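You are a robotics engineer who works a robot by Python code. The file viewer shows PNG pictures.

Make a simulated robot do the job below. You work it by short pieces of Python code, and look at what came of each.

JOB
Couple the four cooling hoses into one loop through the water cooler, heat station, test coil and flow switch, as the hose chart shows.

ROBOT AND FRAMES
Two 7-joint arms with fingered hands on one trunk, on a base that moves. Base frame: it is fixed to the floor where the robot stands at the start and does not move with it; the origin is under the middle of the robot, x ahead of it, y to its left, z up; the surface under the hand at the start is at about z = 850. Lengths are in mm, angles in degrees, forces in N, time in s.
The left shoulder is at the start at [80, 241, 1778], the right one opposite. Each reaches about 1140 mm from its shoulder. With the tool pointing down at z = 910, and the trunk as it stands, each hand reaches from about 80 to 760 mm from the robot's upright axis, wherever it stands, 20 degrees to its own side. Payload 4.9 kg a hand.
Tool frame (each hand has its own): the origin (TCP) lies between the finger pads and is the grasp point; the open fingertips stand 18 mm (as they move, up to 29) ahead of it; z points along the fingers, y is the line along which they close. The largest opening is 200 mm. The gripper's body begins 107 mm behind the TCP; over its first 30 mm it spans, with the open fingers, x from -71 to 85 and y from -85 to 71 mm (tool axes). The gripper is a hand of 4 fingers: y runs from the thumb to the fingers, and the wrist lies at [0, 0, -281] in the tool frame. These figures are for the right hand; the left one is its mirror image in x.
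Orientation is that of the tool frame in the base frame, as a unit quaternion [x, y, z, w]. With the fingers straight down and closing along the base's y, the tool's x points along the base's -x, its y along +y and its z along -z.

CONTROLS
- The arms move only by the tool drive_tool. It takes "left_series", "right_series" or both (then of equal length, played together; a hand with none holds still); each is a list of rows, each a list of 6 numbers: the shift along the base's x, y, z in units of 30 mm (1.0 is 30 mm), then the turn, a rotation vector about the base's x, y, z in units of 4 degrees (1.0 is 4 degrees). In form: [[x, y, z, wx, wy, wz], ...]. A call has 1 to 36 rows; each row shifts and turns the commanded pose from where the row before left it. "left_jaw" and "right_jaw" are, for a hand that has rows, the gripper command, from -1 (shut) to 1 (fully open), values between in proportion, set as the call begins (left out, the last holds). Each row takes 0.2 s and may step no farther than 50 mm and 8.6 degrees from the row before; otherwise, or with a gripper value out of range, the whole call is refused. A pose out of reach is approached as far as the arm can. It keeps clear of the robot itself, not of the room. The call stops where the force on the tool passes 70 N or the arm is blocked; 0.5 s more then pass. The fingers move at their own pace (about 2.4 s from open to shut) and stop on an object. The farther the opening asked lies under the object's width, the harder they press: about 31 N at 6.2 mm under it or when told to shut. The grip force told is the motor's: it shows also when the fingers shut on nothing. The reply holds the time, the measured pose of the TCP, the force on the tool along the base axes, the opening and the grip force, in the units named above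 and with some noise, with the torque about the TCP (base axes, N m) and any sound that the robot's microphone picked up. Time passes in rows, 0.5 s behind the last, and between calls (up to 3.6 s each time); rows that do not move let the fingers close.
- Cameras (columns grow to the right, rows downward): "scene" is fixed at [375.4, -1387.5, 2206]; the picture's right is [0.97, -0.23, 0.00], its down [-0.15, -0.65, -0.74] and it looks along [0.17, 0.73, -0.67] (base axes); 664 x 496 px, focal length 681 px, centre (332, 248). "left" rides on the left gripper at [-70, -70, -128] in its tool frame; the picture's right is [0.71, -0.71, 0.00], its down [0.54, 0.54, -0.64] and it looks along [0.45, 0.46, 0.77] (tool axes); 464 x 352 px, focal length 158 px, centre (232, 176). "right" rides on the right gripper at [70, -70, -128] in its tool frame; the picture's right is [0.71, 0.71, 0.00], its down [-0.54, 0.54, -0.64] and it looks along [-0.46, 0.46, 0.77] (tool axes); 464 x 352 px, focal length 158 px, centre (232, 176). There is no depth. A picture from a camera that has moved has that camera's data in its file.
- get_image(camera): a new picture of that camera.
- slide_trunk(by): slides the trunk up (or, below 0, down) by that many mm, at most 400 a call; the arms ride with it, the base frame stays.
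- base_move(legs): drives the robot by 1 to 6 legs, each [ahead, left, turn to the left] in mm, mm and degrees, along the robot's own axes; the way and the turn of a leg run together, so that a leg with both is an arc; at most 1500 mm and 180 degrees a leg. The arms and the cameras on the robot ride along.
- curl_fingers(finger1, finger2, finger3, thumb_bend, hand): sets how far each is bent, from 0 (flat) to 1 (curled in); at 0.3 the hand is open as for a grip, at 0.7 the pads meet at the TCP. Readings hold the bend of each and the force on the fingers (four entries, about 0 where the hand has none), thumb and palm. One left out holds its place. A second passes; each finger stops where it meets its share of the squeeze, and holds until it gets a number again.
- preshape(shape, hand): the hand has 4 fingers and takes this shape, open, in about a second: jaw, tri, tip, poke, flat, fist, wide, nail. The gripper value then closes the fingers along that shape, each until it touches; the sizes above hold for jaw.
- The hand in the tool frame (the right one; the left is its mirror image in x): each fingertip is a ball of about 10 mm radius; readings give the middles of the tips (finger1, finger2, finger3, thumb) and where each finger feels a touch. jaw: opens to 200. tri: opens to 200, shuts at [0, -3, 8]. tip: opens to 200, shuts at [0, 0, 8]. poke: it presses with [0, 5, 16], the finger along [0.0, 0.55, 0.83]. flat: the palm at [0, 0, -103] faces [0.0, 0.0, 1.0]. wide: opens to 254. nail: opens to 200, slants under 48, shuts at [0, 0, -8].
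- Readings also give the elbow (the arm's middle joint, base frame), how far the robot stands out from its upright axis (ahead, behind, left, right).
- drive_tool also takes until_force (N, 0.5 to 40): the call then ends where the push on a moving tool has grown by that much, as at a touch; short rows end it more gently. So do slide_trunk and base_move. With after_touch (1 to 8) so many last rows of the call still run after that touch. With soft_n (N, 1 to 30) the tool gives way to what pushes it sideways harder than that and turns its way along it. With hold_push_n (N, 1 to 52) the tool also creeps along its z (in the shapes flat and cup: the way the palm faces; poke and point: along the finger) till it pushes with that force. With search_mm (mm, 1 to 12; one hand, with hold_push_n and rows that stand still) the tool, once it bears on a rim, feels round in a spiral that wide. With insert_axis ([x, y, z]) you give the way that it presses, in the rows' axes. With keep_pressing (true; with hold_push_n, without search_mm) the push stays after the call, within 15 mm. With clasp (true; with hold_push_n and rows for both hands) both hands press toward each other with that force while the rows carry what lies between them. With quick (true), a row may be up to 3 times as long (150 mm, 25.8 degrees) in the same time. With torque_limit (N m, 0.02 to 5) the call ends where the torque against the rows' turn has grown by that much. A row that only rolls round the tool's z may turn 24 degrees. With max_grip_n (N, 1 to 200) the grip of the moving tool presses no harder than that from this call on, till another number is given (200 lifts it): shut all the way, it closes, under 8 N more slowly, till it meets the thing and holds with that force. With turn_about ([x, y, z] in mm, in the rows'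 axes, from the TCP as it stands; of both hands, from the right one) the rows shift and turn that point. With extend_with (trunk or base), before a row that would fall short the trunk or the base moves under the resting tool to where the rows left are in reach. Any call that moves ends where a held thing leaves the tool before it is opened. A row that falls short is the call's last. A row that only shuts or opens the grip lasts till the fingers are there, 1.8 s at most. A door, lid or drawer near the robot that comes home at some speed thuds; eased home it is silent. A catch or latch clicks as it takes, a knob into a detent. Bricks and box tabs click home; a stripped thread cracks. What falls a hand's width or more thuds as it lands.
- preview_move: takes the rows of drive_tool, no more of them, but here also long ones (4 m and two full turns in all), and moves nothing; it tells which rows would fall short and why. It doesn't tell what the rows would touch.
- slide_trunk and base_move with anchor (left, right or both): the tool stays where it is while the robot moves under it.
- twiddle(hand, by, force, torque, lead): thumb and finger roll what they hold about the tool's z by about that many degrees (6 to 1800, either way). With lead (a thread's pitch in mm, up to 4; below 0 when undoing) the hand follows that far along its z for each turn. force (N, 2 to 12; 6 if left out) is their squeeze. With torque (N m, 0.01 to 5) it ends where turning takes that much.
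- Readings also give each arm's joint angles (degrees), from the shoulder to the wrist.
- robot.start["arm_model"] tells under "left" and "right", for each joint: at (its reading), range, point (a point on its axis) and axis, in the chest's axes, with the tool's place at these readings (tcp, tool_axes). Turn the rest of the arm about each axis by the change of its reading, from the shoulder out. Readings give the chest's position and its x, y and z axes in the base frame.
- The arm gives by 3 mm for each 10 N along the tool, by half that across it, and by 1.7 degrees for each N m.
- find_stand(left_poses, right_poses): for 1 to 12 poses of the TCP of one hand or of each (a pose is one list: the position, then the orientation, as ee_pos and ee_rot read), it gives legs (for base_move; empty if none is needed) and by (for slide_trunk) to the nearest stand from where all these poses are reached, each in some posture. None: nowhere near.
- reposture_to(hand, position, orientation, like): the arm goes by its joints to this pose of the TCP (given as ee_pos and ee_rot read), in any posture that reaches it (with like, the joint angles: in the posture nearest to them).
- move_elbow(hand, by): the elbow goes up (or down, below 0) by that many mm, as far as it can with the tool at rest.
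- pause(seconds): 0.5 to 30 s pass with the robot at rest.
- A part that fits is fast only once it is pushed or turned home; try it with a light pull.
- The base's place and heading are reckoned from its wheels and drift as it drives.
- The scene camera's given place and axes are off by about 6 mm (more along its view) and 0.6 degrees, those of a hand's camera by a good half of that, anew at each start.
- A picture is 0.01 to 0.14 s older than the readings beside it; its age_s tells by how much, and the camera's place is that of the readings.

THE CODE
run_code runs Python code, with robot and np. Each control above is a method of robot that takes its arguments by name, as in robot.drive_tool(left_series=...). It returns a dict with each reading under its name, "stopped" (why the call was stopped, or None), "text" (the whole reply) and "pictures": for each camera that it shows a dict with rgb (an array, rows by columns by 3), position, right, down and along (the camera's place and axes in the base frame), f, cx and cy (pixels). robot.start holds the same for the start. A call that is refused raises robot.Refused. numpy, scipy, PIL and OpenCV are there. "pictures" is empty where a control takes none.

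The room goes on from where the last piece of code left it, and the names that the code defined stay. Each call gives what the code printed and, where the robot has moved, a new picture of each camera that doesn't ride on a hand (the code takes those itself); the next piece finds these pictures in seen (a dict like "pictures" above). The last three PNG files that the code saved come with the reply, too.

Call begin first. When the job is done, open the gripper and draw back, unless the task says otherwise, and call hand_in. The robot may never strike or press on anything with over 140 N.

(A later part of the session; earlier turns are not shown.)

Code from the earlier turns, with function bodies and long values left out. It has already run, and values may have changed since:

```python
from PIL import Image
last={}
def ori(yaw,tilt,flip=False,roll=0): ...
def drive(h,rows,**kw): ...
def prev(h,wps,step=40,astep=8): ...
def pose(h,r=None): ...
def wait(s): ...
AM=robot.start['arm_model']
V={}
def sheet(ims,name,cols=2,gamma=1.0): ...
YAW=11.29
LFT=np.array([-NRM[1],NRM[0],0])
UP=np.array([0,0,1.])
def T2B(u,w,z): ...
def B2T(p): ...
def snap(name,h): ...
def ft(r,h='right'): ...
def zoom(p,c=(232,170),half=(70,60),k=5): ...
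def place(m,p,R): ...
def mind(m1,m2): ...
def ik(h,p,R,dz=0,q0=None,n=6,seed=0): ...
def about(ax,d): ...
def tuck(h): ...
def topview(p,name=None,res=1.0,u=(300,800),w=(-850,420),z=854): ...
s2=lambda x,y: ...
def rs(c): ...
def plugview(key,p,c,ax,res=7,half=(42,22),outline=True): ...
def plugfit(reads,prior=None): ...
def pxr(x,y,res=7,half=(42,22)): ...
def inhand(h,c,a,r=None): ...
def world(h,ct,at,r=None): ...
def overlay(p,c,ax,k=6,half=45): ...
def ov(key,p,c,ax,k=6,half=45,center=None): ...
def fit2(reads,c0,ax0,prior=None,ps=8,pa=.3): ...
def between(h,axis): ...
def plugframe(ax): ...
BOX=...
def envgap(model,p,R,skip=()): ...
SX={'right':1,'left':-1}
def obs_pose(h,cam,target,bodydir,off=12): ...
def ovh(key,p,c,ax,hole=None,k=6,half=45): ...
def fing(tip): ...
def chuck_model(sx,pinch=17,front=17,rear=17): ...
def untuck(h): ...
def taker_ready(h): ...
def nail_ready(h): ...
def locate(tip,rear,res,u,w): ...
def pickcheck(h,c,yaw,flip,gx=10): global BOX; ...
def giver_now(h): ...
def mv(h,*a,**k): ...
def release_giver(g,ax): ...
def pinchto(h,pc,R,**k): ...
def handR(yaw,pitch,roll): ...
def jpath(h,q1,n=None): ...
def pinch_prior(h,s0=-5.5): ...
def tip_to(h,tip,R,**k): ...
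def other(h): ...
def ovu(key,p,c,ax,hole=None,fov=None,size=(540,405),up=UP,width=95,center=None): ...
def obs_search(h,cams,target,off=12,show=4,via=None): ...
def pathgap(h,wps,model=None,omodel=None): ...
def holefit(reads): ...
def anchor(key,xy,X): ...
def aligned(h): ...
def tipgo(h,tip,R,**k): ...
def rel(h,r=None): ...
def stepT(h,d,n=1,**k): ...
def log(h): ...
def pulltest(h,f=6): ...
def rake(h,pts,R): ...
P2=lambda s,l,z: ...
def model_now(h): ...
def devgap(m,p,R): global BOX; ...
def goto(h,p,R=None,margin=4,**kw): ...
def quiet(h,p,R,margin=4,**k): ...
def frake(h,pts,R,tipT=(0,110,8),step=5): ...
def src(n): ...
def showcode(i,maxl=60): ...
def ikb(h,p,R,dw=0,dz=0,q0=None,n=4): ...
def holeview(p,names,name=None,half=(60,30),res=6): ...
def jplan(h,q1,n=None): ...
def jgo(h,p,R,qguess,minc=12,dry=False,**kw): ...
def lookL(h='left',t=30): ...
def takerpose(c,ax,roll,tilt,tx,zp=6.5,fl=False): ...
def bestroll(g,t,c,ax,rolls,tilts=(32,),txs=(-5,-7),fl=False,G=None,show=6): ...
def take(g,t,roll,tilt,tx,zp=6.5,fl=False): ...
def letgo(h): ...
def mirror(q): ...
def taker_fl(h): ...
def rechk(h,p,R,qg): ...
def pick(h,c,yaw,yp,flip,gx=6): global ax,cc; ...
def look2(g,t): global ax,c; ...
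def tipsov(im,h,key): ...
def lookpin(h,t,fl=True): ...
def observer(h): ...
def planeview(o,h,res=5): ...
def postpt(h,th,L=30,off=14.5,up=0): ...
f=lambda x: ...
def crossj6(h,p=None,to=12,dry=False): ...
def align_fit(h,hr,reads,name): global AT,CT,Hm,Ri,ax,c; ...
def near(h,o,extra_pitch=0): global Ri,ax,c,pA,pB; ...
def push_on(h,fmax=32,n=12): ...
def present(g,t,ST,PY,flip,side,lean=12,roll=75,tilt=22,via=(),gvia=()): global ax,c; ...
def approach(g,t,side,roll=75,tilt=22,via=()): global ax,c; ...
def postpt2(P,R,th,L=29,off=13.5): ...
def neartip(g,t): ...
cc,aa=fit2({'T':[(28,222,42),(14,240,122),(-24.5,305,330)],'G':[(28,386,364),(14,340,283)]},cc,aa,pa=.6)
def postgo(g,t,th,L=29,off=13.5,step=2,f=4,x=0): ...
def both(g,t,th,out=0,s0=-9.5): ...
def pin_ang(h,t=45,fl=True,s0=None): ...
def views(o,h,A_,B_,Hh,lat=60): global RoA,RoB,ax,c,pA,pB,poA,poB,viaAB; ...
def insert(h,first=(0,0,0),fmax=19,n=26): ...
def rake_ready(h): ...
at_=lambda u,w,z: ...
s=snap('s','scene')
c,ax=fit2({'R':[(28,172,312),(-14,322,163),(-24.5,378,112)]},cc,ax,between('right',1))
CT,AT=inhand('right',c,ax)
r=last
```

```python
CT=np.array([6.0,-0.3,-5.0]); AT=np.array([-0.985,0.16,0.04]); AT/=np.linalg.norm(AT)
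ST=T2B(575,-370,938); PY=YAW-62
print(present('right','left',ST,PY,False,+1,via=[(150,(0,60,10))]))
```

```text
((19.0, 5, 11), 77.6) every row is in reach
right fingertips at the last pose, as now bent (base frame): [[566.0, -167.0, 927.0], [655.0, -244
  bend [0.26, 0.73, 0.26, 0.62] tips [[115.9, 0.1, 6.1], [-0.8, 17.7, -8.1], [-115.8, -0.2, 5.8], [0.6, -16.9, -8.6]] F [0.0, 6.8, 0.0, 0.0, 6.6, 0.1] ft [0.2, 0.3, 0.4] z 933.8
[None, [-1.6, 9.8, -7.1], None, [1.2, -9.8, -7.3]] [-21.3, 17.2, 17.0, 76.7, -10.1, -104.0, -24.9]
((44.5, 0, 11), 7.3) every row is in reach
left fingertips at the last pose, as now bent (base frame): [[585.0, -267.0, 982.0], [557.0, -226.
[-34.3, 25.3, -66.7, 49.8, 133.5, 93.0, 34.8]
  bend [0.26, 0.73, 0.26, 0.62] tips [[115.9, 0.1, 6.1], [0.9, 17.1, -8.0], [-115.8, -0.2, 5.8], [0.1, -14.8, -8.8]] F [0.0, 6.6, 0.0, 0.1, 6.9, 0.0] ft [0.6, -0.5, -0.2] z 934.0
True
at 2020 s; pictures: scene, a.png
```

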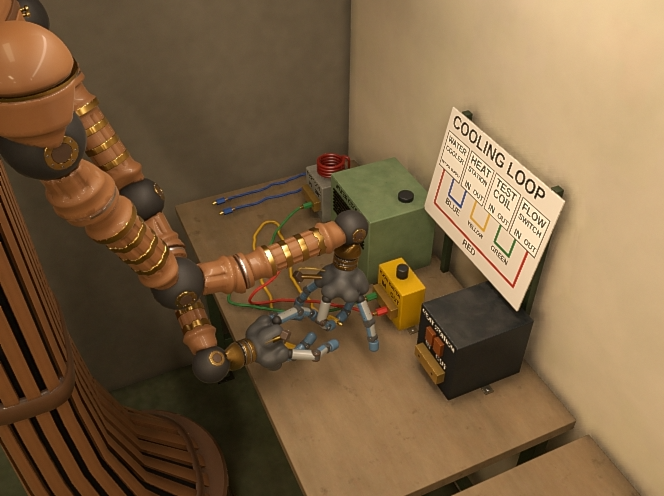

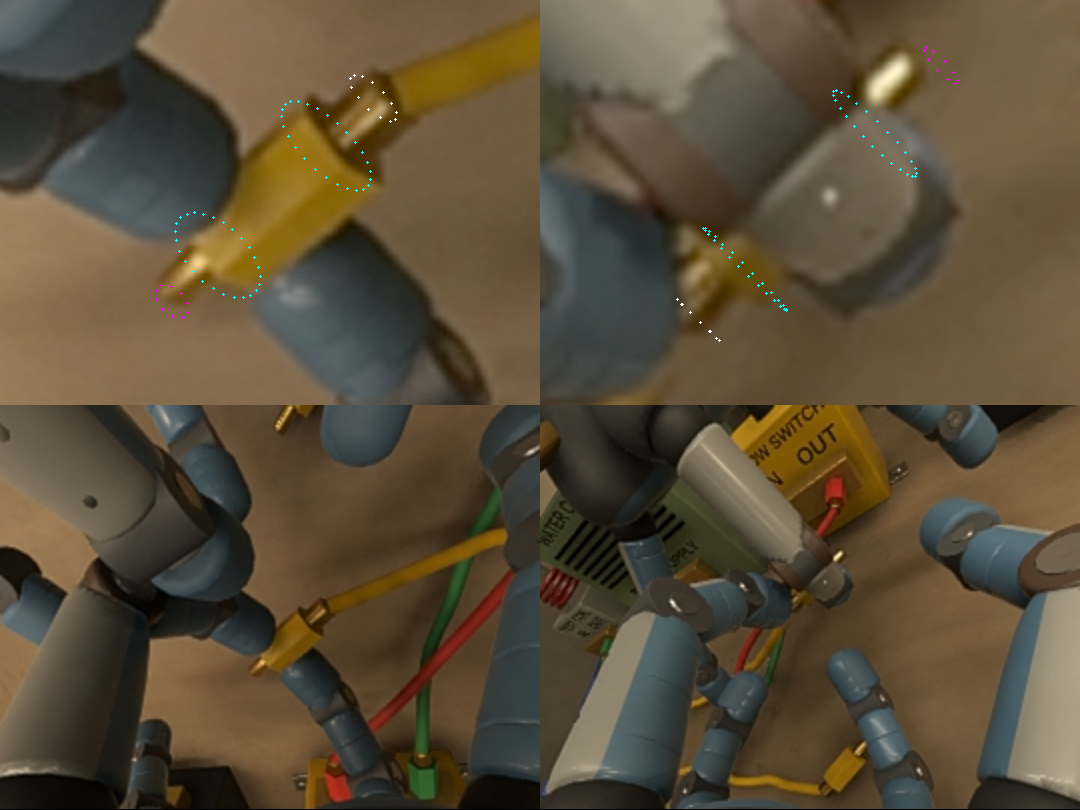

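```python
c,ax=fit2({'G':[(28,172,297),(-14,332,140),(-24.5,388,102)],'T':[(28,366,60),(None,158,292)]},c,ax,between('right',1)); CT,AT=inhand('right',c,ax); print(CT,AT,B2T(c),B2T(ax))
res=bestroll('right','left',c,ax,(65,75,85),(22,28,34),(-7,-8.5),True,show=8)
look2('right','left')
```

```text
fit [ 633.96 -250.24  943.09] [ 0.72 -0.69 -0.05] res [-1.5  1.5 -2.8 -0.4  1.8 -1.2  2.1  0.9 -0.2 -0.3  0.2  0.5  0.1  0.1 -2.8]
[ 8.61 -1.86 -8.89] [-0.99  0.13  0.02] [ 572.7  -369.51  943.09] [ 0.57 -0.82 -0.05]
(5.1, 22, 75, -7, (5.1, 5, 2), (5.3, 8, 7), 35.3)
(4.2, 22, 85, -8.5, (4.2, 8, 7), (4.2, 8, 7), 25.5)
(4.1, 22, 75, -8.5, (4.1, 8, 7), (4.1, 8, 7), 35.3)
(4.1, 22, 65, -8.5, (4.1, 8, 7), (4.1, 8, 7), 46.6)
(4.0, 22, 85, -7, (4.5, 3, 3), (4.0, 3, 3), 25.5)
(3.3, 22, 65, -7, (3.3, 5, 2), (5.2, 8, 7), 46.5)
(0.1, 28, 85, -7, (0.1, 8, 7), (0.1, 8, 7), 25.5)
(0.1, 28, 75, -7, (0.1, 8, 7), (0.1, 8, 7), 34.9)
at 2020 s; pictures: a.png
```

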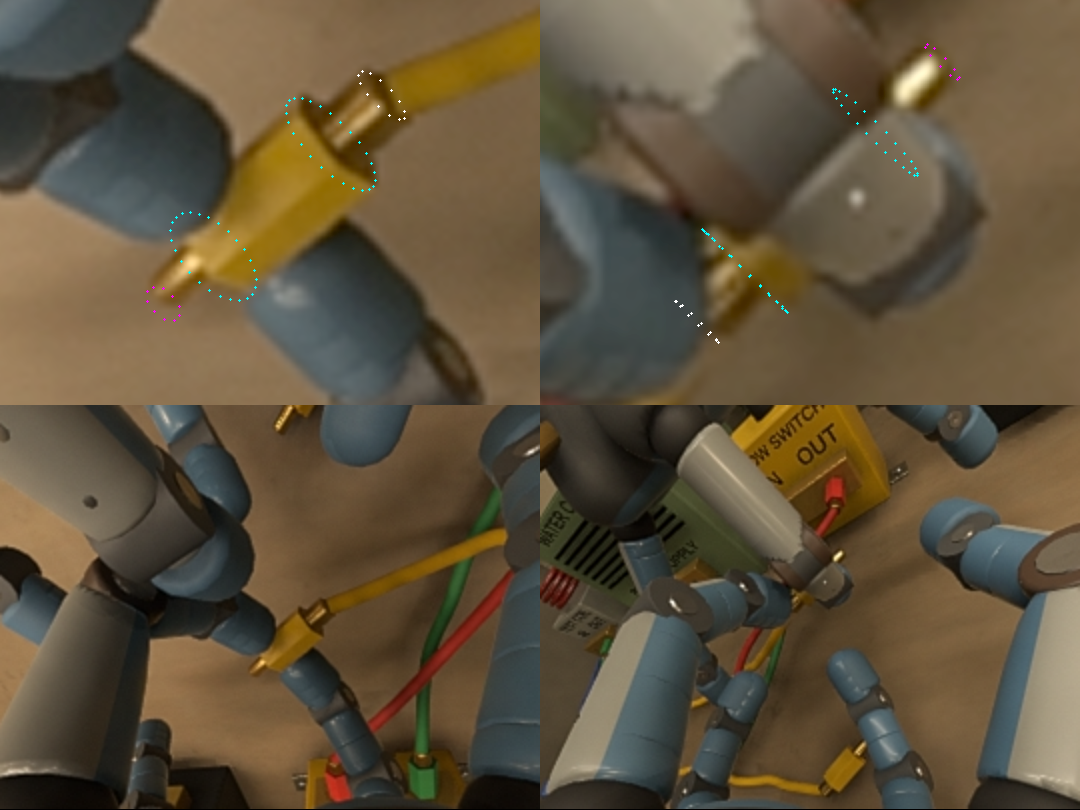

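```python
CT=np.array([8.0,-1.2,-7.8]); AT=np.array([-0.99,0.135,0.02]); AT/=np.linalg.norm(AT)
ok=take('right','left',76,22,-8,6.2,True); print(ok)
c,ax=world('right',CT,AT)
sheet([ov('G',snap('g','right'),c,ax),tipsov(ov('T',snap('t','left'),c,ax),'left','T')],'a.png',2)
```

```text
axis at pinch plane [0.52 0.   7.65] s -6.5 [0.0, 0.1, 0.0, 0.0, 0.0, 0.0] [0.1, 7.6, 0.0, 0.1, 7.5, 0.1] [-0.2, -0.1, 0.5]
 now [-1.19  0.    6.1 ] -8.9
  bend [0.7, 0.53, 0.66, 0.43] tips [[-12.9, 0.1, 7.6], [0.0, 52.3, 8.0], [19.4, 0.1, 8.6], [-0.7, -80.3, 8.0]] F [6.8, 0.1, 8.9, 0.0, 0.1, 0.0] ft [-2.6, -0.4, -0.4] z 944.1
   giver [0.0, 8.3, 0.0, 0.0, 7.1, 0.1] [1.0, -0.5, 0.6] [[-5.5, 1.1, 8.9], None, [12.4, 0.6, 11.2], None]
True
at 2029 s; pictures: scene, a.png
```

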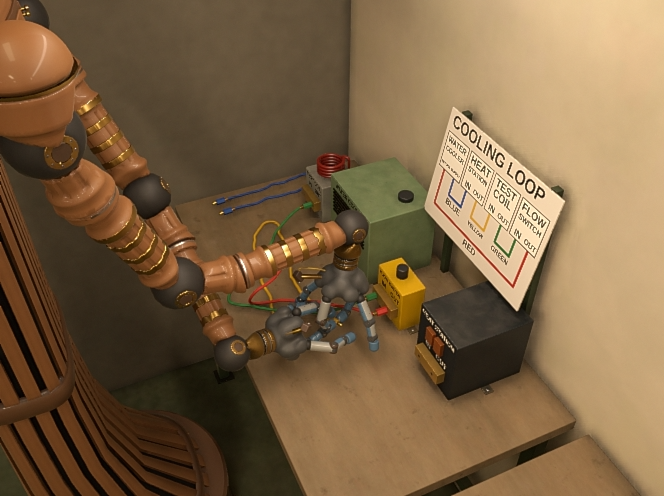

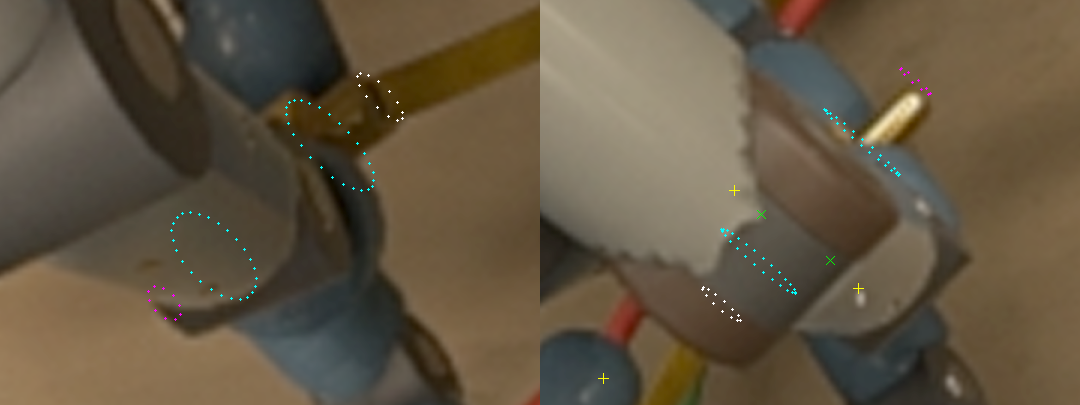

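```python
r=drive('right',[[0]*6]*5,right_jaw=-0.70); ft(r,'right'); ft(r,'left'); print(r.get('left_touch'))
postgo('right','left',24,29,24,step=3)
wait(.5); ft(last,'left')
sheet(both('right','left',24,0,-8)+[zoom(V['t'],(232,150),(135,101),2),zoom(V['g'],(232,150),(135,101),2)],'a.png',2)
```

```text
bend [0.0, 0.7, 0.0, 0.59] tips [[138.1, -0.4, -5.7], [-0.2, 24.9, -7.5], [-145.7, 0.4, -13.2], [0.5, -26.1, -7.8]] F [0.0, 0.0, 0.1, 0.0, 0.1, 0.1] ft [-0.5, 0.0, -1.1] z 933.7
  bend [0.7, 0.53, 0.66, 0.43] tips [[-13.2, 0.3, 5.8], [0.0, 52.3, 8.0], [19.4, 0.1, 8.6], [-0.7, -80.3, 8.0]] F [7.3, 0.0, 7.6, 0.0, 0.1, 0.1] ft [-0.2, 0.7, 0.0] z 944.2
[[-6.0, 0.0, 9.3], None, [11.8, 0.6, 11.3], None]
24 9.7 [0.1, 0.0, 0.0, 0.0, 0.1, 0.0] [7.4, 0.1, 7.6, 0.0, 0.0, 0.0] [[-6.3, -0.8, 9.3], None, [13.0, 0.7, 11.6], None]
  bend [0.7, 0.53, 0.66, 0.43] tips [[-13.2, 0.3, 5.8], [0.0, 52.3, 8.0], [19.4, 0.1, 8.6], [-0.7, -80.3, 8.0]] F [7.4, 0.0, 7.6, 0.1, 0.0, 0.0] ft [0.5, 0.9, 1.0] z 944.1
at 2034 s; pictures: scene, a.png
```

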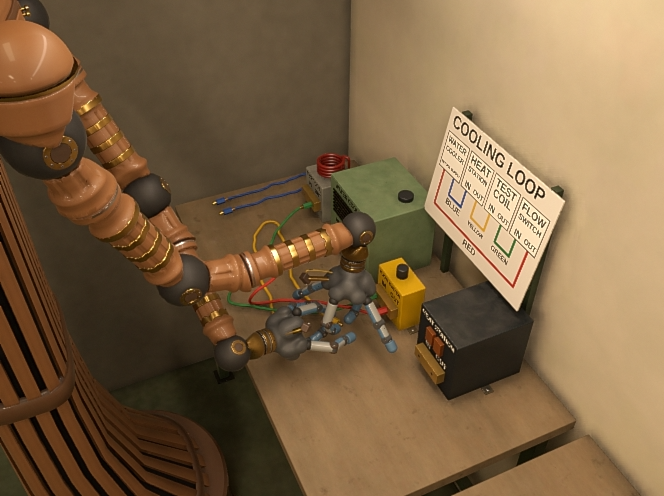

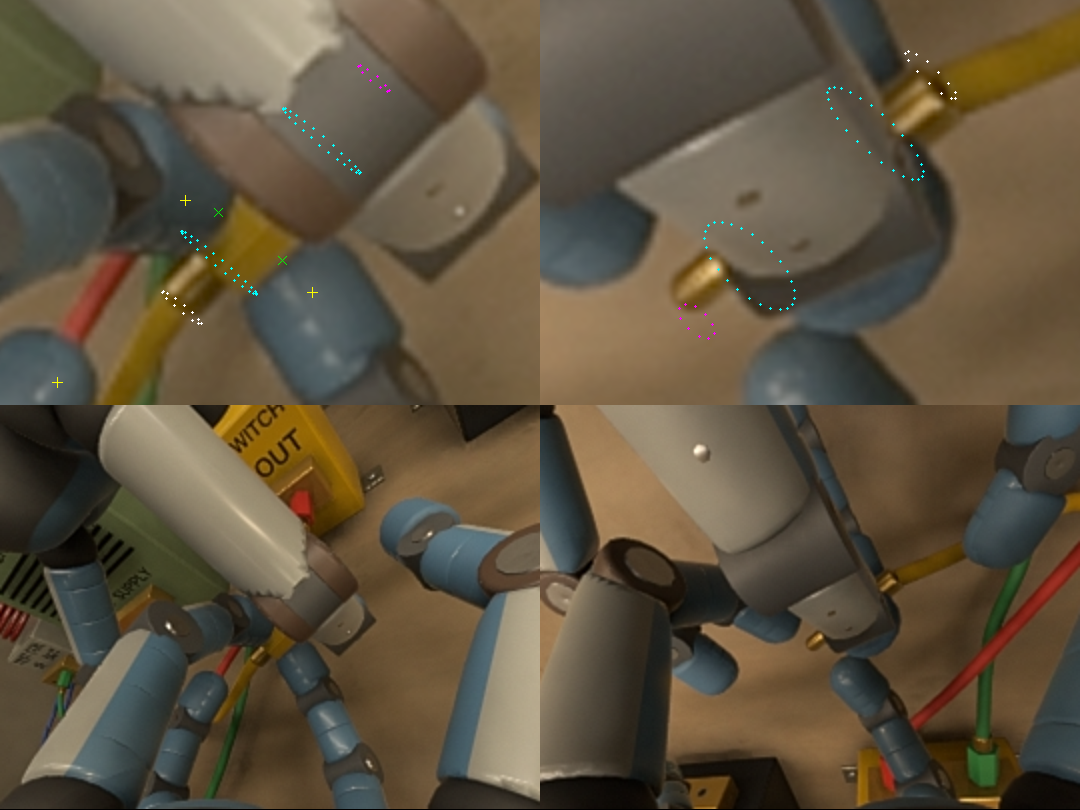

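```python
a_=np.array([0,-np.cos(np.radians(24)),np.sin(np.radians(24))])
cc,aa=world('left',np.array([3.2,0,9.])+8*a_,a_)
def pinprior(h):
    P,R=pose(h); T=last[h+'_touch']; m=(np.array(T[0])+np.array(T[2]))/2
    def pr(c,a):
        ct=R.inv().apply(c-P); at=R.inv().apply(a); s=(m-ct)@at; e=ct+at*s-m
        return [e[0]/1.,np.linalg.norm(e[1:])/2.5]
    return pr
cc,aa=fit2({'T':[(-14,224,256),(-24.5,180,302)],'G':[(28,144,302),(-24.5,398,90)]},cc,aa,pinprior('left'),pa=.4)
def rep(t,g):
    ct,at=inhand(t,cc,aa); print(ct,at,'pivot',np.degrees(np.arctan2(at[2],-at[1])).round(1),'out',np.degrees(np.arcsin(at[0])).round(1))
    P,R=pose(t); Pg,Rg=pose(g); print('post in taker frame',R.inv().apply(Pg+Rg.apply(neartip(g,t))-P),'tip',ct+28*at,'s at pinch',((np.array([0,0,8.5])-ct)@at).round(1),'tool x',B2T(R.apply([1,0,0])),SX[t])
rep('left','right')
```

```text
fit [ 636.   -249.82  939.55] [ 0.68 -0.73 -0.11] res [ 1.  -0.5 -0.2  1.  -0.1 -0.3 -0.2 -0.2 -0.  -0.1  0.2  0.3 -0.1 -1.4  0.6]
[ 2.16 -7.87 11.54] [ 0.08 -0.94  0.33] pivot 19.2 out 4.5
post in taker frame [ -0.89 -36.56  -3.12] tip [  4.35 -34.23  20.71] s at pinch -8.6 tool x [-0.23 -0.1  -0.97] -1
at 2034 s; pictures: none, as the robot has not moved
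```

```python
S0=-8.6
ims=[]
for th in (28,42,56):
    r=postgo('right','left',th,30,13.5,x=-4)
    if r is None: break
    if th>30: ims+=both('right','left',th-3,-4,-8.6)
    if (r['stopped'] and 'left the tool' not in r['stopped']) or min(r['left_finger forces'][0],r['left_finger forces'][2])<4: break
sheet(ims,'a.png',2); ft(last,'left')
```

```text
28 14.7 [0.0, 0.0, 0.0, 0.0, 0.6, 0.0] [6.8, 0.0, 7.4, 0.1, 0.0, 0.0] [[-6.2, 1.1, 9.4], None, [12.0, 0.9, 11.8], None]
42 13.2 [0.0, 0.1, 0.0, 0.0, 0.0, 0.1] [0.0, 0.0, 0.1, 0.0, 0.0, 0.0] None
  bend [0.73, 0.53, 0.71, 0.43] tips [[-5.8, 0.1, 2.3], [0.0, 52.3, 8.0], [10.6, 0.3, 4.8], [-0.7, -80.3, 8.0]] F [0.0, 0.0, 0.1, 0.0, 0.0, 0.0] ft [-0.4, -0.9, 1.1] z 944.2
at 2038 s; pictures: scene, a.png
```

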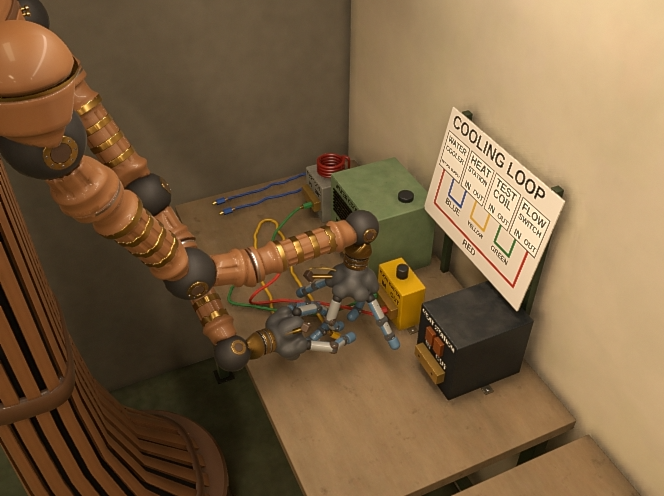

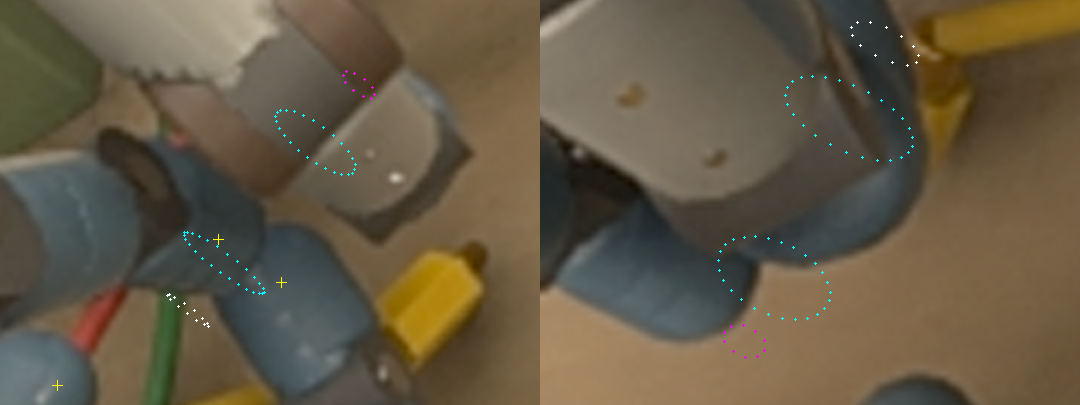

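```python
print(last['text'][-600:])
r=wait(1)
a=snap('a','right'); b=snap('b','left'); s=snap('s','scene')
sheet([zoom(a,(232,176),(232,176),1),zoom(b,(232,176),(232,176),1)],'a.png',2)
Image.fromarray(np.asarray(s['rgb'])).crop((220,240,420,390)).resize((1000,750),Image.BICUBIC).save('b.png')
topview(a,'c.png',3,u=(440,700),w=(-480,-200),z=857.4)
```

```text
es: [0.0, 0.1, 0.0, 0.0, 0.0, 0.1]
right_fingertips: [[145.0, 0.3, -12.5], [-0.2, 24.9, -7.5], [-145.7, 0.4, -13.2], [0.2, -24.1, -8.5]]
right_joint angles: [-19.7, 20.9, 16.8, 70.6, -11.1, -101.3, -25.6]
right_elbow: [310.2, -322.5, 1240.2]
right joints allow a turn about the tool's z of: [210.0, -150.0]
trunk travel left (down, up): [-661.0, 179.0]
robot x, y, heading: [11.5, -187.6, 10.6]
stands out: [733.0, 300.0, 347.0, 343.0]
chest position: [16.7, -189.1, 1642.3]
chest axes: [[0.983, 0.1836, -0.0036], [-0.1836, 0.983, 0.0011], [0.0037, -0.0004, 1.0]]
stops so far: 2, the hardest at 89 N
at 2039 s; pictures: scene, a.png, b.png, c.png
```

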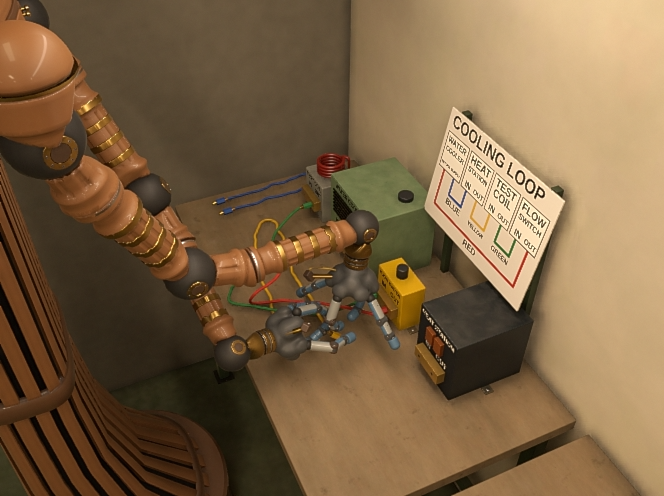

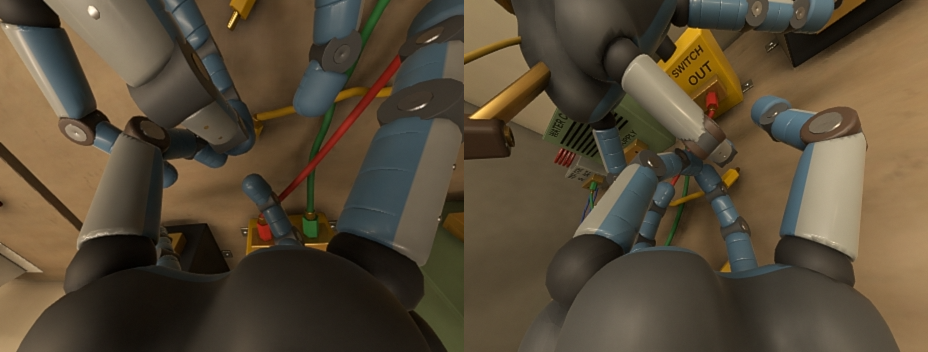

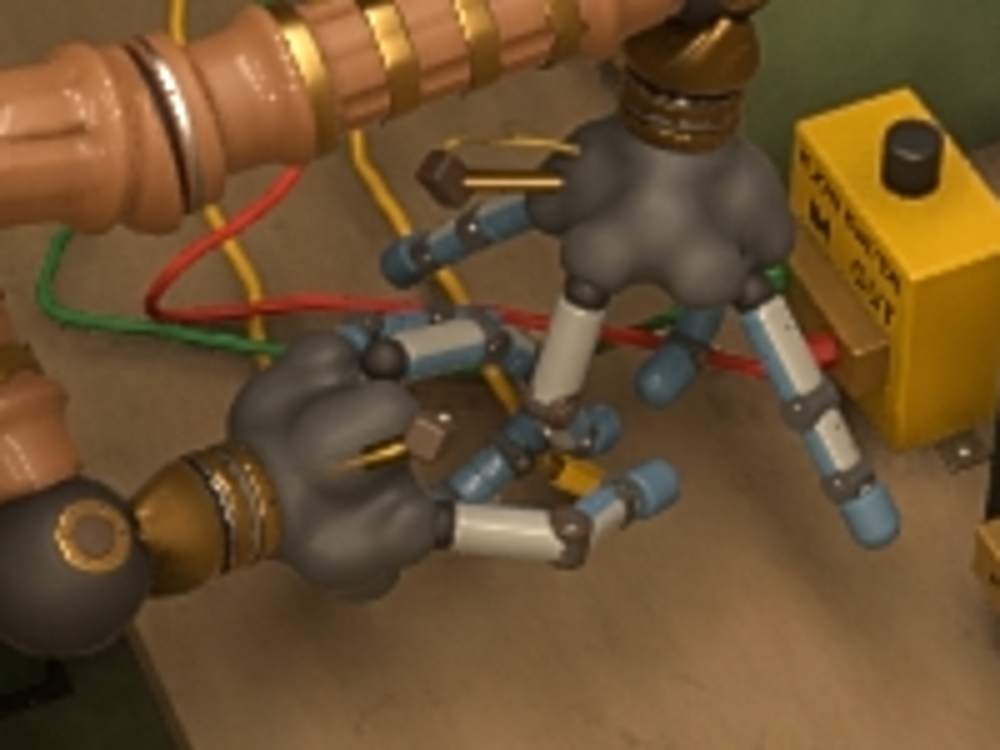

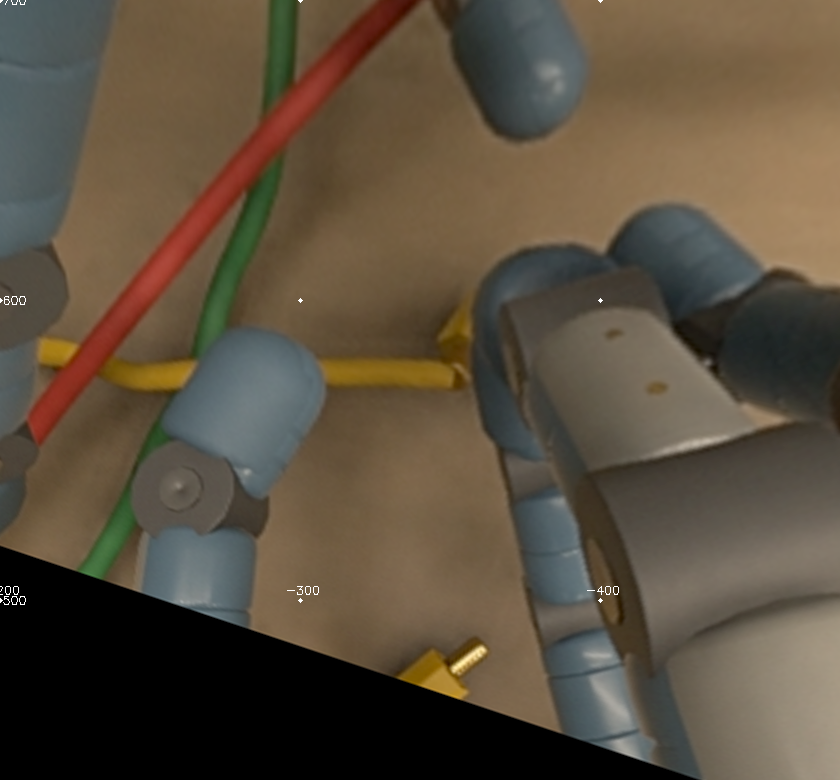

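```python
MISHAP5='yellow plug y2 slipped from left pinch during pivot, fell ~8 cm onto table'
P,R=pose('right'); Pl,Rl=pose('left')
W=[(P+R.apply([0,0,-45]),R),(P+R.apply([0,0,-90]),R)]
print(pathgap('right',W,model_now('right'),place(model_now('left'),Pl,Rl)))
Wl=[(Pl-Rl.apply([0,0,70]),Rl),(Pl-Rl.apply([0,0,130])+LFT*70+UP*30,Rl)]
print(pathgap('left',Wl,model_now('left'),place(model_now('right'),P,R)))
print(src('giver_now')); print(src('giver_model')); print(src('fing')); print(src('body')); print(BOX)
```

```text
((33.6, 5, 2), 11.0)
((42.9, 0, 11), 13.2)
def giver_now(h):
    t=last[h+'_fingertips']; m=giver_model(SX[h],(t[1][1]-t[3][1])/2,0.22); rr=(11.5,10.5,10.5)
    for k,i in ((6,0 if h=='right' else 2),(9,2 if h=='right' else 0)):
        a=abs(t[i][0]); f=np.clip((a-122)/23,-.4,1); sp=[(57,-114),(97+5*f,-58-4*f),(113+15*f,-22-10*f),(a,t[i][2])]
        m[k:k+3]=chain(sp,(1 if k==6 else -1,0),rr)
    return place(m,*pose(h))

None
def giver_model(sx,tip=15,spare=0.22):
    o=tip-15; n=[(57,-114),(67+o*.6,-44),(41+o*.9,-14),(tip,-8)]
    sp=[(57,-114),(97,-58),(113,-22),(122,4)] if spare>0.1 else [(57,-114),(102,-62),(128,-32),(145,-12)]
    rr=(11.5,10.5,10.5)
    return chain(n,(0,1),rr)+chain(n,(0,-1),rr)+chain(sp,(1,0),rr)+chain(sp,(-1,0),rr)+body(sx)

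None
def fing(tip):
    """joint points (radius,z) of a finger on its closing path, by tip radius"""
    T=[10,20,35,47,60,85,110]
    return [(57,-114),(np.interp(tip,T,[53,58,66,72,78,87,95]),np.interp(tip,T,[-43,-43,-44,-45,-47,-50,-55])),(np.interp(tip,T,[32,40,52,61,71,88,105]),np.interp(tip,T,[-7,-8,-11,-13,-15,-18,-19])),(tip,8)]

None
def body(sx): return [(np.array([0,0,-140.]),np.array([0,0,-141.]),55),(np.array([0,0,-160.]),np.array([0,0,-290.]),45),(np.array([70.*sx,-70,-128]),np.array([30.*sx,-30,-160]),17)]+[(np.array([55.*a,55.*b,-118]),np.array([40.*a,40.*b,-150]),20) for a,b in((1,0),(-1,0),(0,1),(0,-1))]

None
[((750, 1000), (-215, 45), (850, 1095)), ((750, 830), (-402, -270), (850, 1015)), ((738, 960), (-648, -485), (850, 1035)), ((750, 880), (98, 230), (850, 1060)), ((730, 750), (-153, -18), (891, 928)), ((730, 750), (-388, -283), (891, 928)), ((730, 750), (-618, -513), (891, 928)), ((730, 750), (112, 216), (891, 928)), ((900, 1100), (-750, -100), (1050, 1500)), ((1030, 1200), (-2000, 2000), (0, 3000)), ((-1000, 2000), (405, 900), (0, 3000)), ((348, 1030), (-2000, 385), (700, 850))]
at 2039 s; pictures: none, as the robot has not moved
```

```python
for w_ in Wl: r=mv('left',*w_,step=10,until_force=4)
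print(r['stopped'],r['left_joint angles'])
taker_fl('left')
Rp=ori(YAW-45,0,False)
print(pathgap('right',[(T2B(560,-390,950),Rp)],model_now('right'),place(model_now('left'),*pose('left'))))
r=goto('right',T2B(570,-390,955),Rp,step=12); wait(.5)
a=snap('t','right'); topview(a,'a.png',4,u=(460,680),w=(-450,-230),z=857.4)
```

```text
None [-6.2, 7.0, -76.9, 76.5, 111.9, 92.4, 15.8]
  bend [0.63, 0.53, 0.63, 0.43] tips [[-26.6, 1.0, 8.0], [0.0, 52.3, 8.0], [27.9, 0.4, 7.9], [-0.7, -80.3, 8.0]] F [0.0, 0.0, 0.0, 0.0, 0.1, 0.1] ft [0.1, -0.3, 0.3] z 1006.4
((45.4, 5, 6), 14.7)
at 2054 s; pictures: scene, a.png
```

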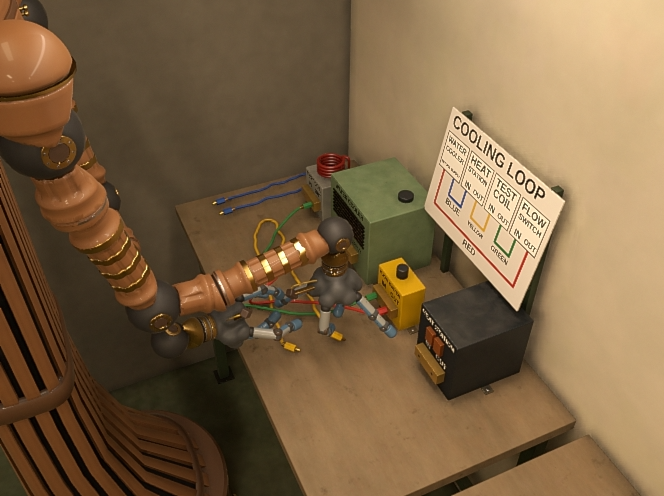

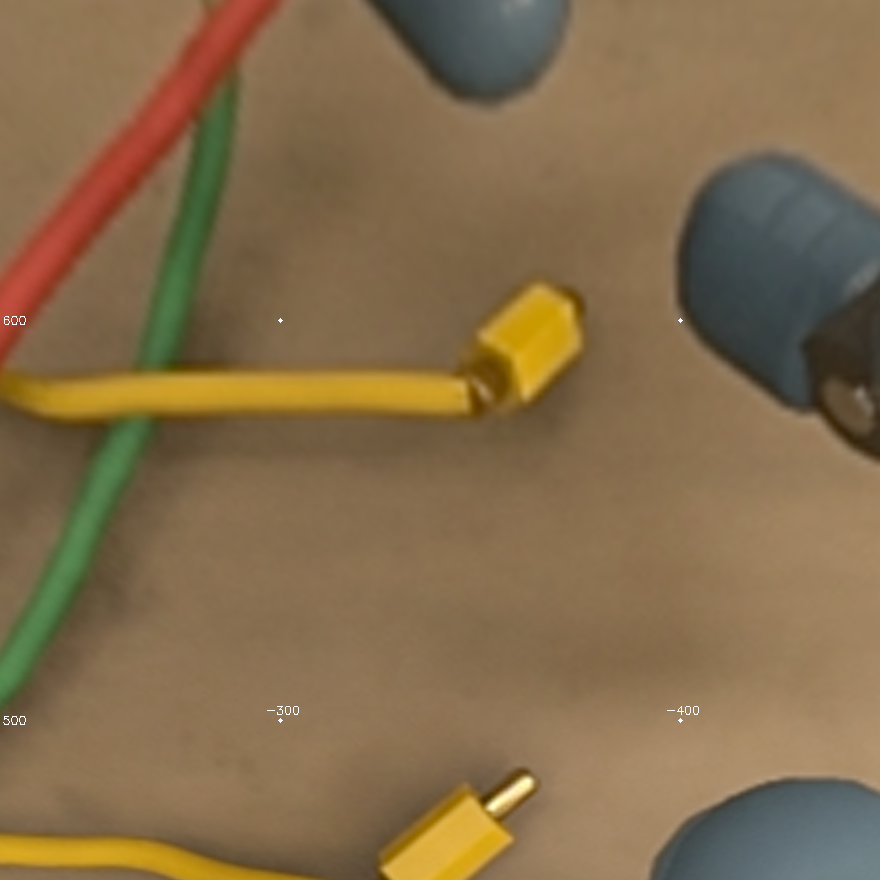

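```python
g0=T2B(592,-362,868); a0=T2B(.5,-.5,-.7); a0/=np.linalg.norm(a0)
b=snap('b','left'); s=snap('s','scene')
sheet([ov('G',V['t'],g0,a0),ov('T',b,g0,a0,k=9,half=30),ov('S',s,g0,a0,k=12,half=22),zoom(b,(232,176),(232,176),1)],'a.png',2)
```

```text
at 2054 s; pictures: a.png
```

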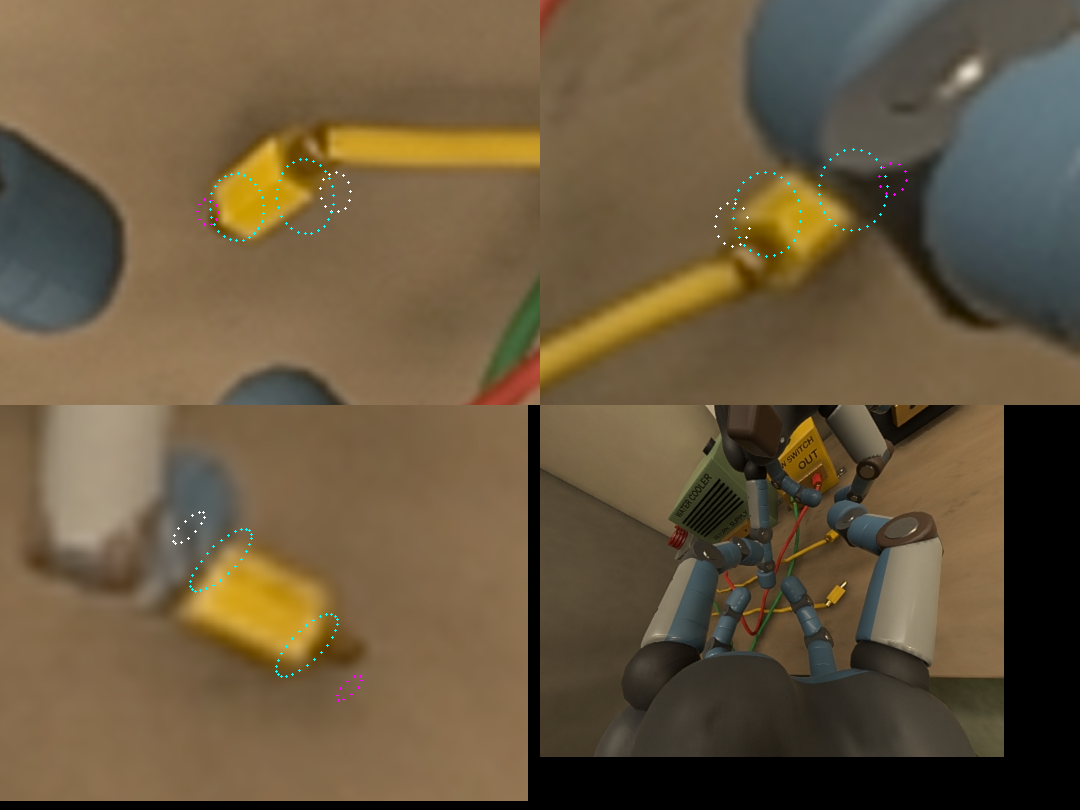

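```python
cc,aa=fit2({'G':[(-24.5,318,140),(-14,297,160),(14,240,207)],'T':[(-24.5,208,270),(-14,230,248)],'S':[(-14,215,178),(14,305,222),(28,358,248)]},g0,a0,ps=20,pa=1)
print(B2T(cc),B2T(aa),'tip',B2T(cc+28*aa),'rear',B2T(cc-24.5*aa),np.degrees(np.arcsin(aa[2])),np.degrees(np.arctan2(*B2T(aa)[1::-1])))
sheet([ov('G',V['t'],cc,aa),ov('T',b,cc,aa,k=9,half=30),ov('S',s,cc,aa,k=12,half=22)],'a.png',2)
```

```text
fit [ 645.97 -241.69  871.49] [ 0.83 -0.25 -0.5 ] res [-1.9 -1.2 -1.2 -0.  -1.4  0.9  1.2  2.6  1.2  2.8  2.  -3.2  1.2 -0.6  0.7 -0.4 -0.3 -0.1  0.2 -0.3  0.2]
[ 586.16 -363.48  871.49] [ 0.76 -0.41 -0.5 ] tip [ 607.48 -374.87  857.36] rear [ 567.5  -353.52  883.86] -30.315263725740266 -28.098015637274905
at 2054 s; pictures: a.png
```

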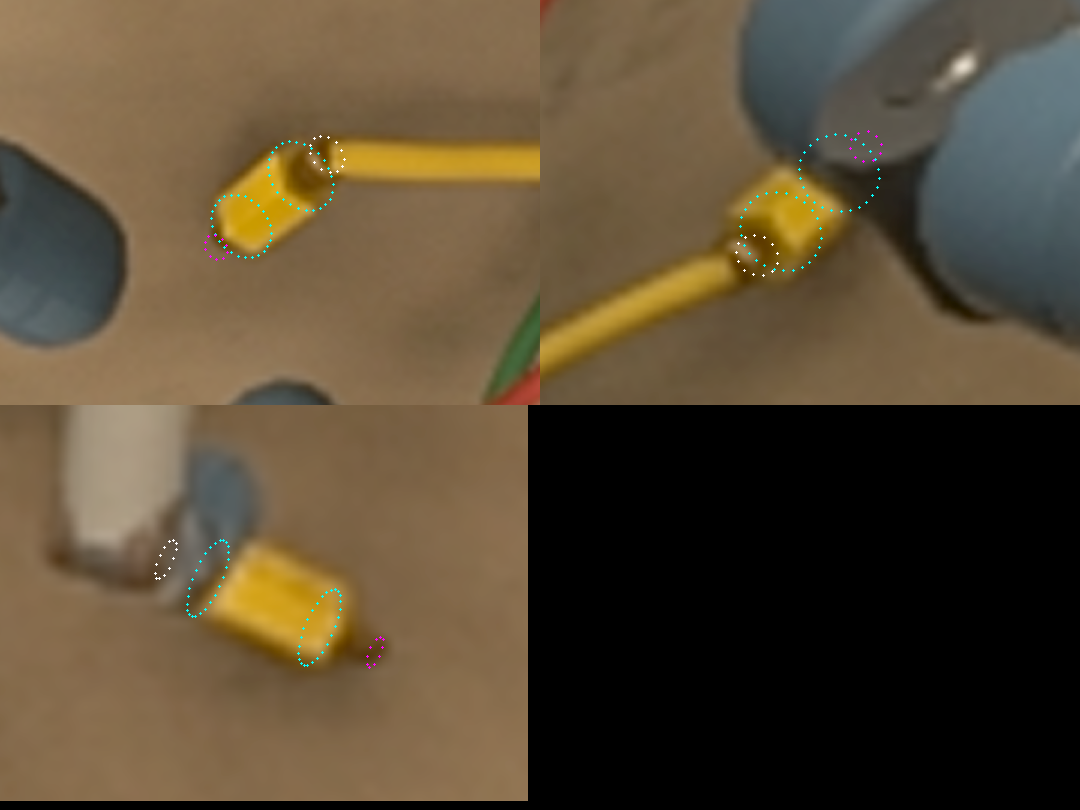

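```python
V['t1']=V['t']
o_=[]
Rp2=ori(YAW-100,0,False)
W=[(T2B(560,-470,990),ori(YAW-70,0,False)),(T2B(560,-480,950),Rp2)]
print(pathgap('right',W,model_now('right'),place(model_now('left'),*pose('left'))),prev('right',W)[:80])
for w_ in W: r=goto('right',*w_,step=15)
wait(.5); snap('t2','right'); print(B2T(V['t1']['position']),B2T(V['t2']['position']))
g0=T2B(587,-364,869); a0=T2B(.72,-.40,-.57); a0/=np.linalg.norm(a0)
s=snap('s','scene')
sheet([ov('G',V['t1'],g0,a0),ov('G2',V['t2'],g0,a0,k=9,half=30),ov('S',s,g0,a0,k=12,half=22),zoom(V['t2'],(232,176),(232,176),1)],'a.png',2)
```

```text
((58.7, 5, 2), 24.5) every row is in reach
right fingertips at the last pose, as now bent (base frame
[ 473.96 -393.52 1080.2 ] [ 500.92 -403.15 1075.61]
at 2058 s; pictures: scene, a.png
```

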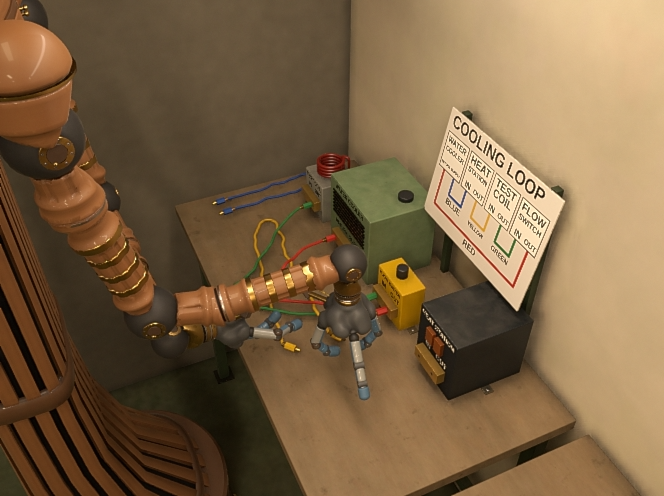

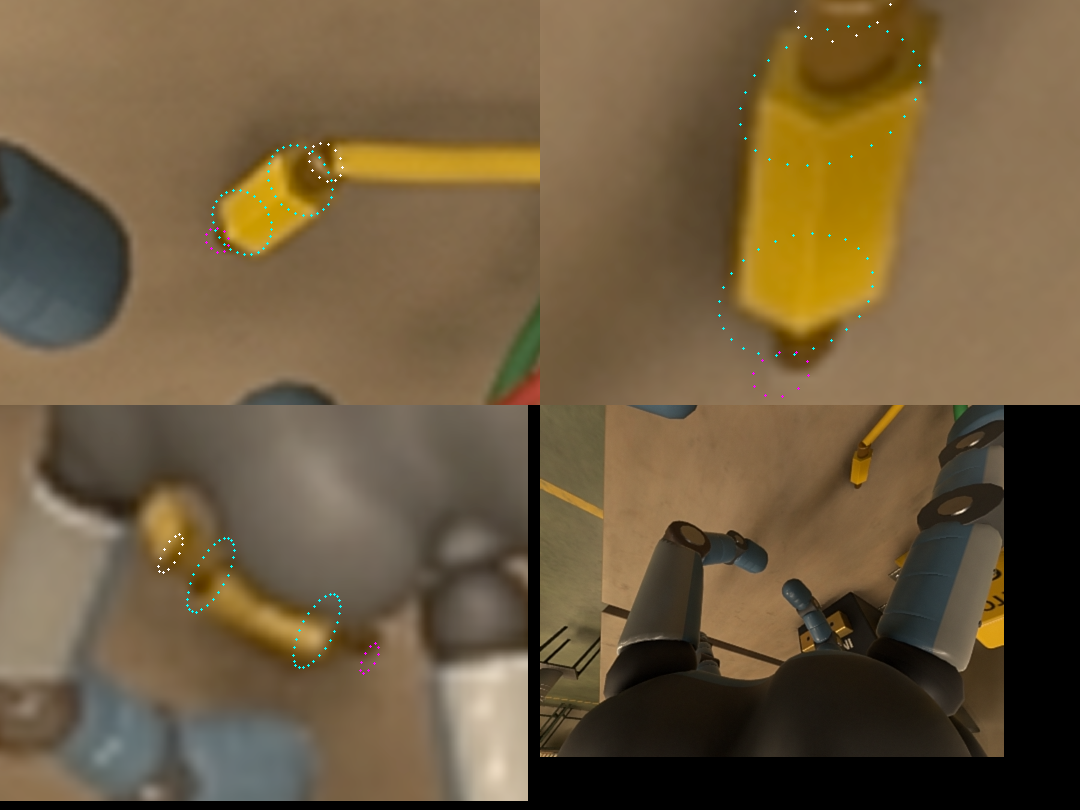

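```python
goto('right',T2B(560,-520,1010),Rp2); observer('right')
Rg=handR(YAW-30,-63,-90); ring=g0-8*a0; pg=ring-Rg.apply([0,0,7.5])
print('grip ik',[x[:4] for x in ik('left',pg,Rg,q0=[-25,5,10,95,0,-60,0])],[x[:4] for x in ik('left',pg,Rg,q0=last['left_joint angles'])])
print(AM['left']['range'])
mL=chuck_model(-1,26,26,26); print(envgap(mL,pg,Rg))
A=obs_search('right',[g0+T2B(-40,-190,140),g0+T2B(-80,-170,130),g0+T2B(-20,-200,120)],g0,show=8)
for x in A[:8]: print(mind(place(chuck_model(1,35,35,35),x[6],x[7]),place(mL,pg,Rg)),ik('right',x[6],x[7],q0=last['right_joint angles'])[0][:4])
```

```text
bend [0.6, 0.6, 0.51, 0.61] tips [[35.0, 0.6, 8.7], [0.3, 35.6, 8.1], [-52.8, -0.2, 16.9], [0.0, -34.9, 9.3]] F [0.1, 0.1, 0.1, 0.1, 0.1, 0.0] ft [0.5, 0.7, 0.6] z 1009.9
grip ik [(0.0, 58.0, array([-44.,  12.,   6.,  72.,  -6., -57., 100.]), array([ 151.,  -42., 1216.]))] [(0.2, 6.0, array([ -91.,   32.,   88.,   72.,  158.,   51., -112.]), array([  90., -189., 1264.]))]
[[-107.0, 107.0], [-66.0, 124.0], [-147.0, 147.0], [2.0, 147.0], [-164.0, 164.0], [-115.0, 115.0], [-172.0, 172.0]]
(0.8, 2, 11)
928 (True, array([ 507., -534.,  999.]), 270, 43.8, 133.3) [ 623.82 -445.06  930.98]
924 (True, array([ 547., -554., 1009.]), 270, 29.6, 159.5) [ 640.59 -447.73  930.7 ]
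910 (True, array([ 507., -534.,  999.]), 240, 57.8, 103.7) [ 615.01 -421.11  956.87]
905 (True, array([ 547., -554., 1009.]), 240, 32.0, 130.6) [ 631.32 -425.64  958.03]
888 (True, array([ 507., -534.,  999.]), 210, 84.0, 80.8) [ 590.93 -398.35  971.82]
882 (True, array([ 547., -554., 1009.]), 210, 73.2, 107.4) [ 605.98 -406.93  976.17]
879 (True, array([ 567., -564.,  989.]), 210, 51.1, 124.1) [ 614.44 -410.73  967.96]
863 (True, array([ 507., -534.,  999.]), 180, 84.0, 37.1) [ 558.05 -382.87  971.83]
(np.float64(20.9), 0, 14) (0.1, 31.0, array([ 45.,  23., -38.,  57.,  67., -84., -65.]), array([ 207., -562., 1243.]))
(np.float64(29.4), 2, 3) (0.1, 30.0, array([ 36.,  38., -48.,  32.,  83., -85., -72.]), array([ 307., -589., 1310.]))
(np.float64(3.0), 0, 14) (0.1, 29.0, array([ 44.,  15., -34.,  73.,  56., -86., -86.]), array([ 170., -524., 1220.]))
(np.float64(12.7), 0, 14) (0.2, 25.0, array([ 39.,  27., -37.,  57.,  63., -90., -88.]), array([ 242., -563., 1259.]))
(np.float64(-20.7), 7, 16) (0.1, 28.0, array([  37.,    6.,  -23.,   87.,   46.,  -87., -112.]), array([ 123., -472., 1202.]))
(np.float64(-5.4), 8, 3) (0.3, 16.0, array([  10.,   15.,    8.,   75.,   40.,  -99., -117.]), array([ 197., -469., 1221.]))
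(np.float64(0.4), 8, 3) (0.2, 22.0, array([  39.,   23.,  -35.,   63.,   61.,  -93., -116.]), array([ 222., -549., 1246.]))
(np.float64(-39.5), 8, 12) (0.0, 39.0, array([ -68.,  -14.,   70.,   96.,   52.,  -72., -131.]), array([  49., -533., 1205.]))
at 2062 s; pictures: scene
```

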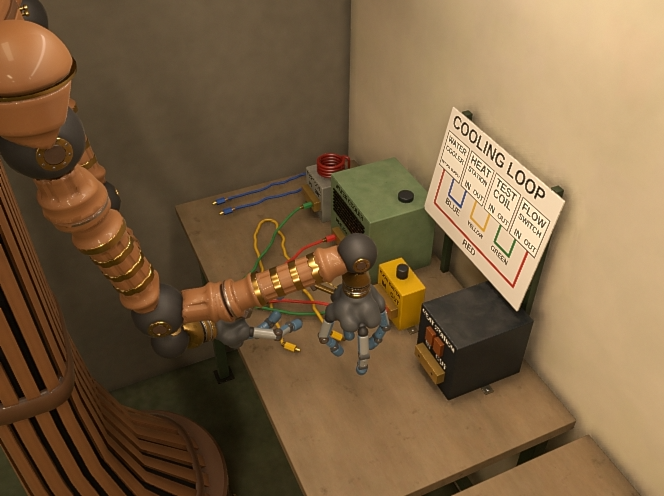

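```python
poO,RoO=A[1][6]-LFT*25+UP*8,A[1][7]
W=[(poO+UP*50-LFT*10,RoO),(poO,RoO)]
print(pathgap('right',W,model_now('right'),place(model_now('left'),*pose('left'))),prev('right',W)[:60])
goto('right',*W[0]); r=goto('right',*W[1],step=12,until_force=4); wait(.5); snap('o','right'); print(r['right_joint angles'])
s=snap('s','scene')
sheet([ov('G',V['t1'],g0,a0),ov('G2',V['t2'],g0,a0,k=6,half=45),ov('O',V['o'],g0,a0,k=9,half=30),zoom(V['o'],(232,176),(232,176),1)],'a.png',2)
ph=T2B(520,-290,1030); Rh=handR(YAW-25,-55,-90)
q_,g,d=rechk('left',ph,Rh,[-44,12,6,72,-6,-57,100])
```

```text
((22.7, 3, 6), 99.6) every row is in reach
right fingertips at the last pose, as 
[13.5, 35.8, 28.2, 33.9, 25.6, -100.4, -81.9]
(0.0, 38.0, array([ 14.,  -7., -49., 109., -11., -70., 100.]), array([  37.,   12., 1198.])) (96.8, 0, 11) 85.6 [[435.0, -327.0, 1008.0], [486.0, -449.0, 1129.0], [472.0, -534.0, 1216.0], [454.0, -565.0, 1204.0], [480.0, -502.0, 1115.0], [516.0, -319.0, 1034.0]]
at 2069 s; pictures: scene, a.png
```

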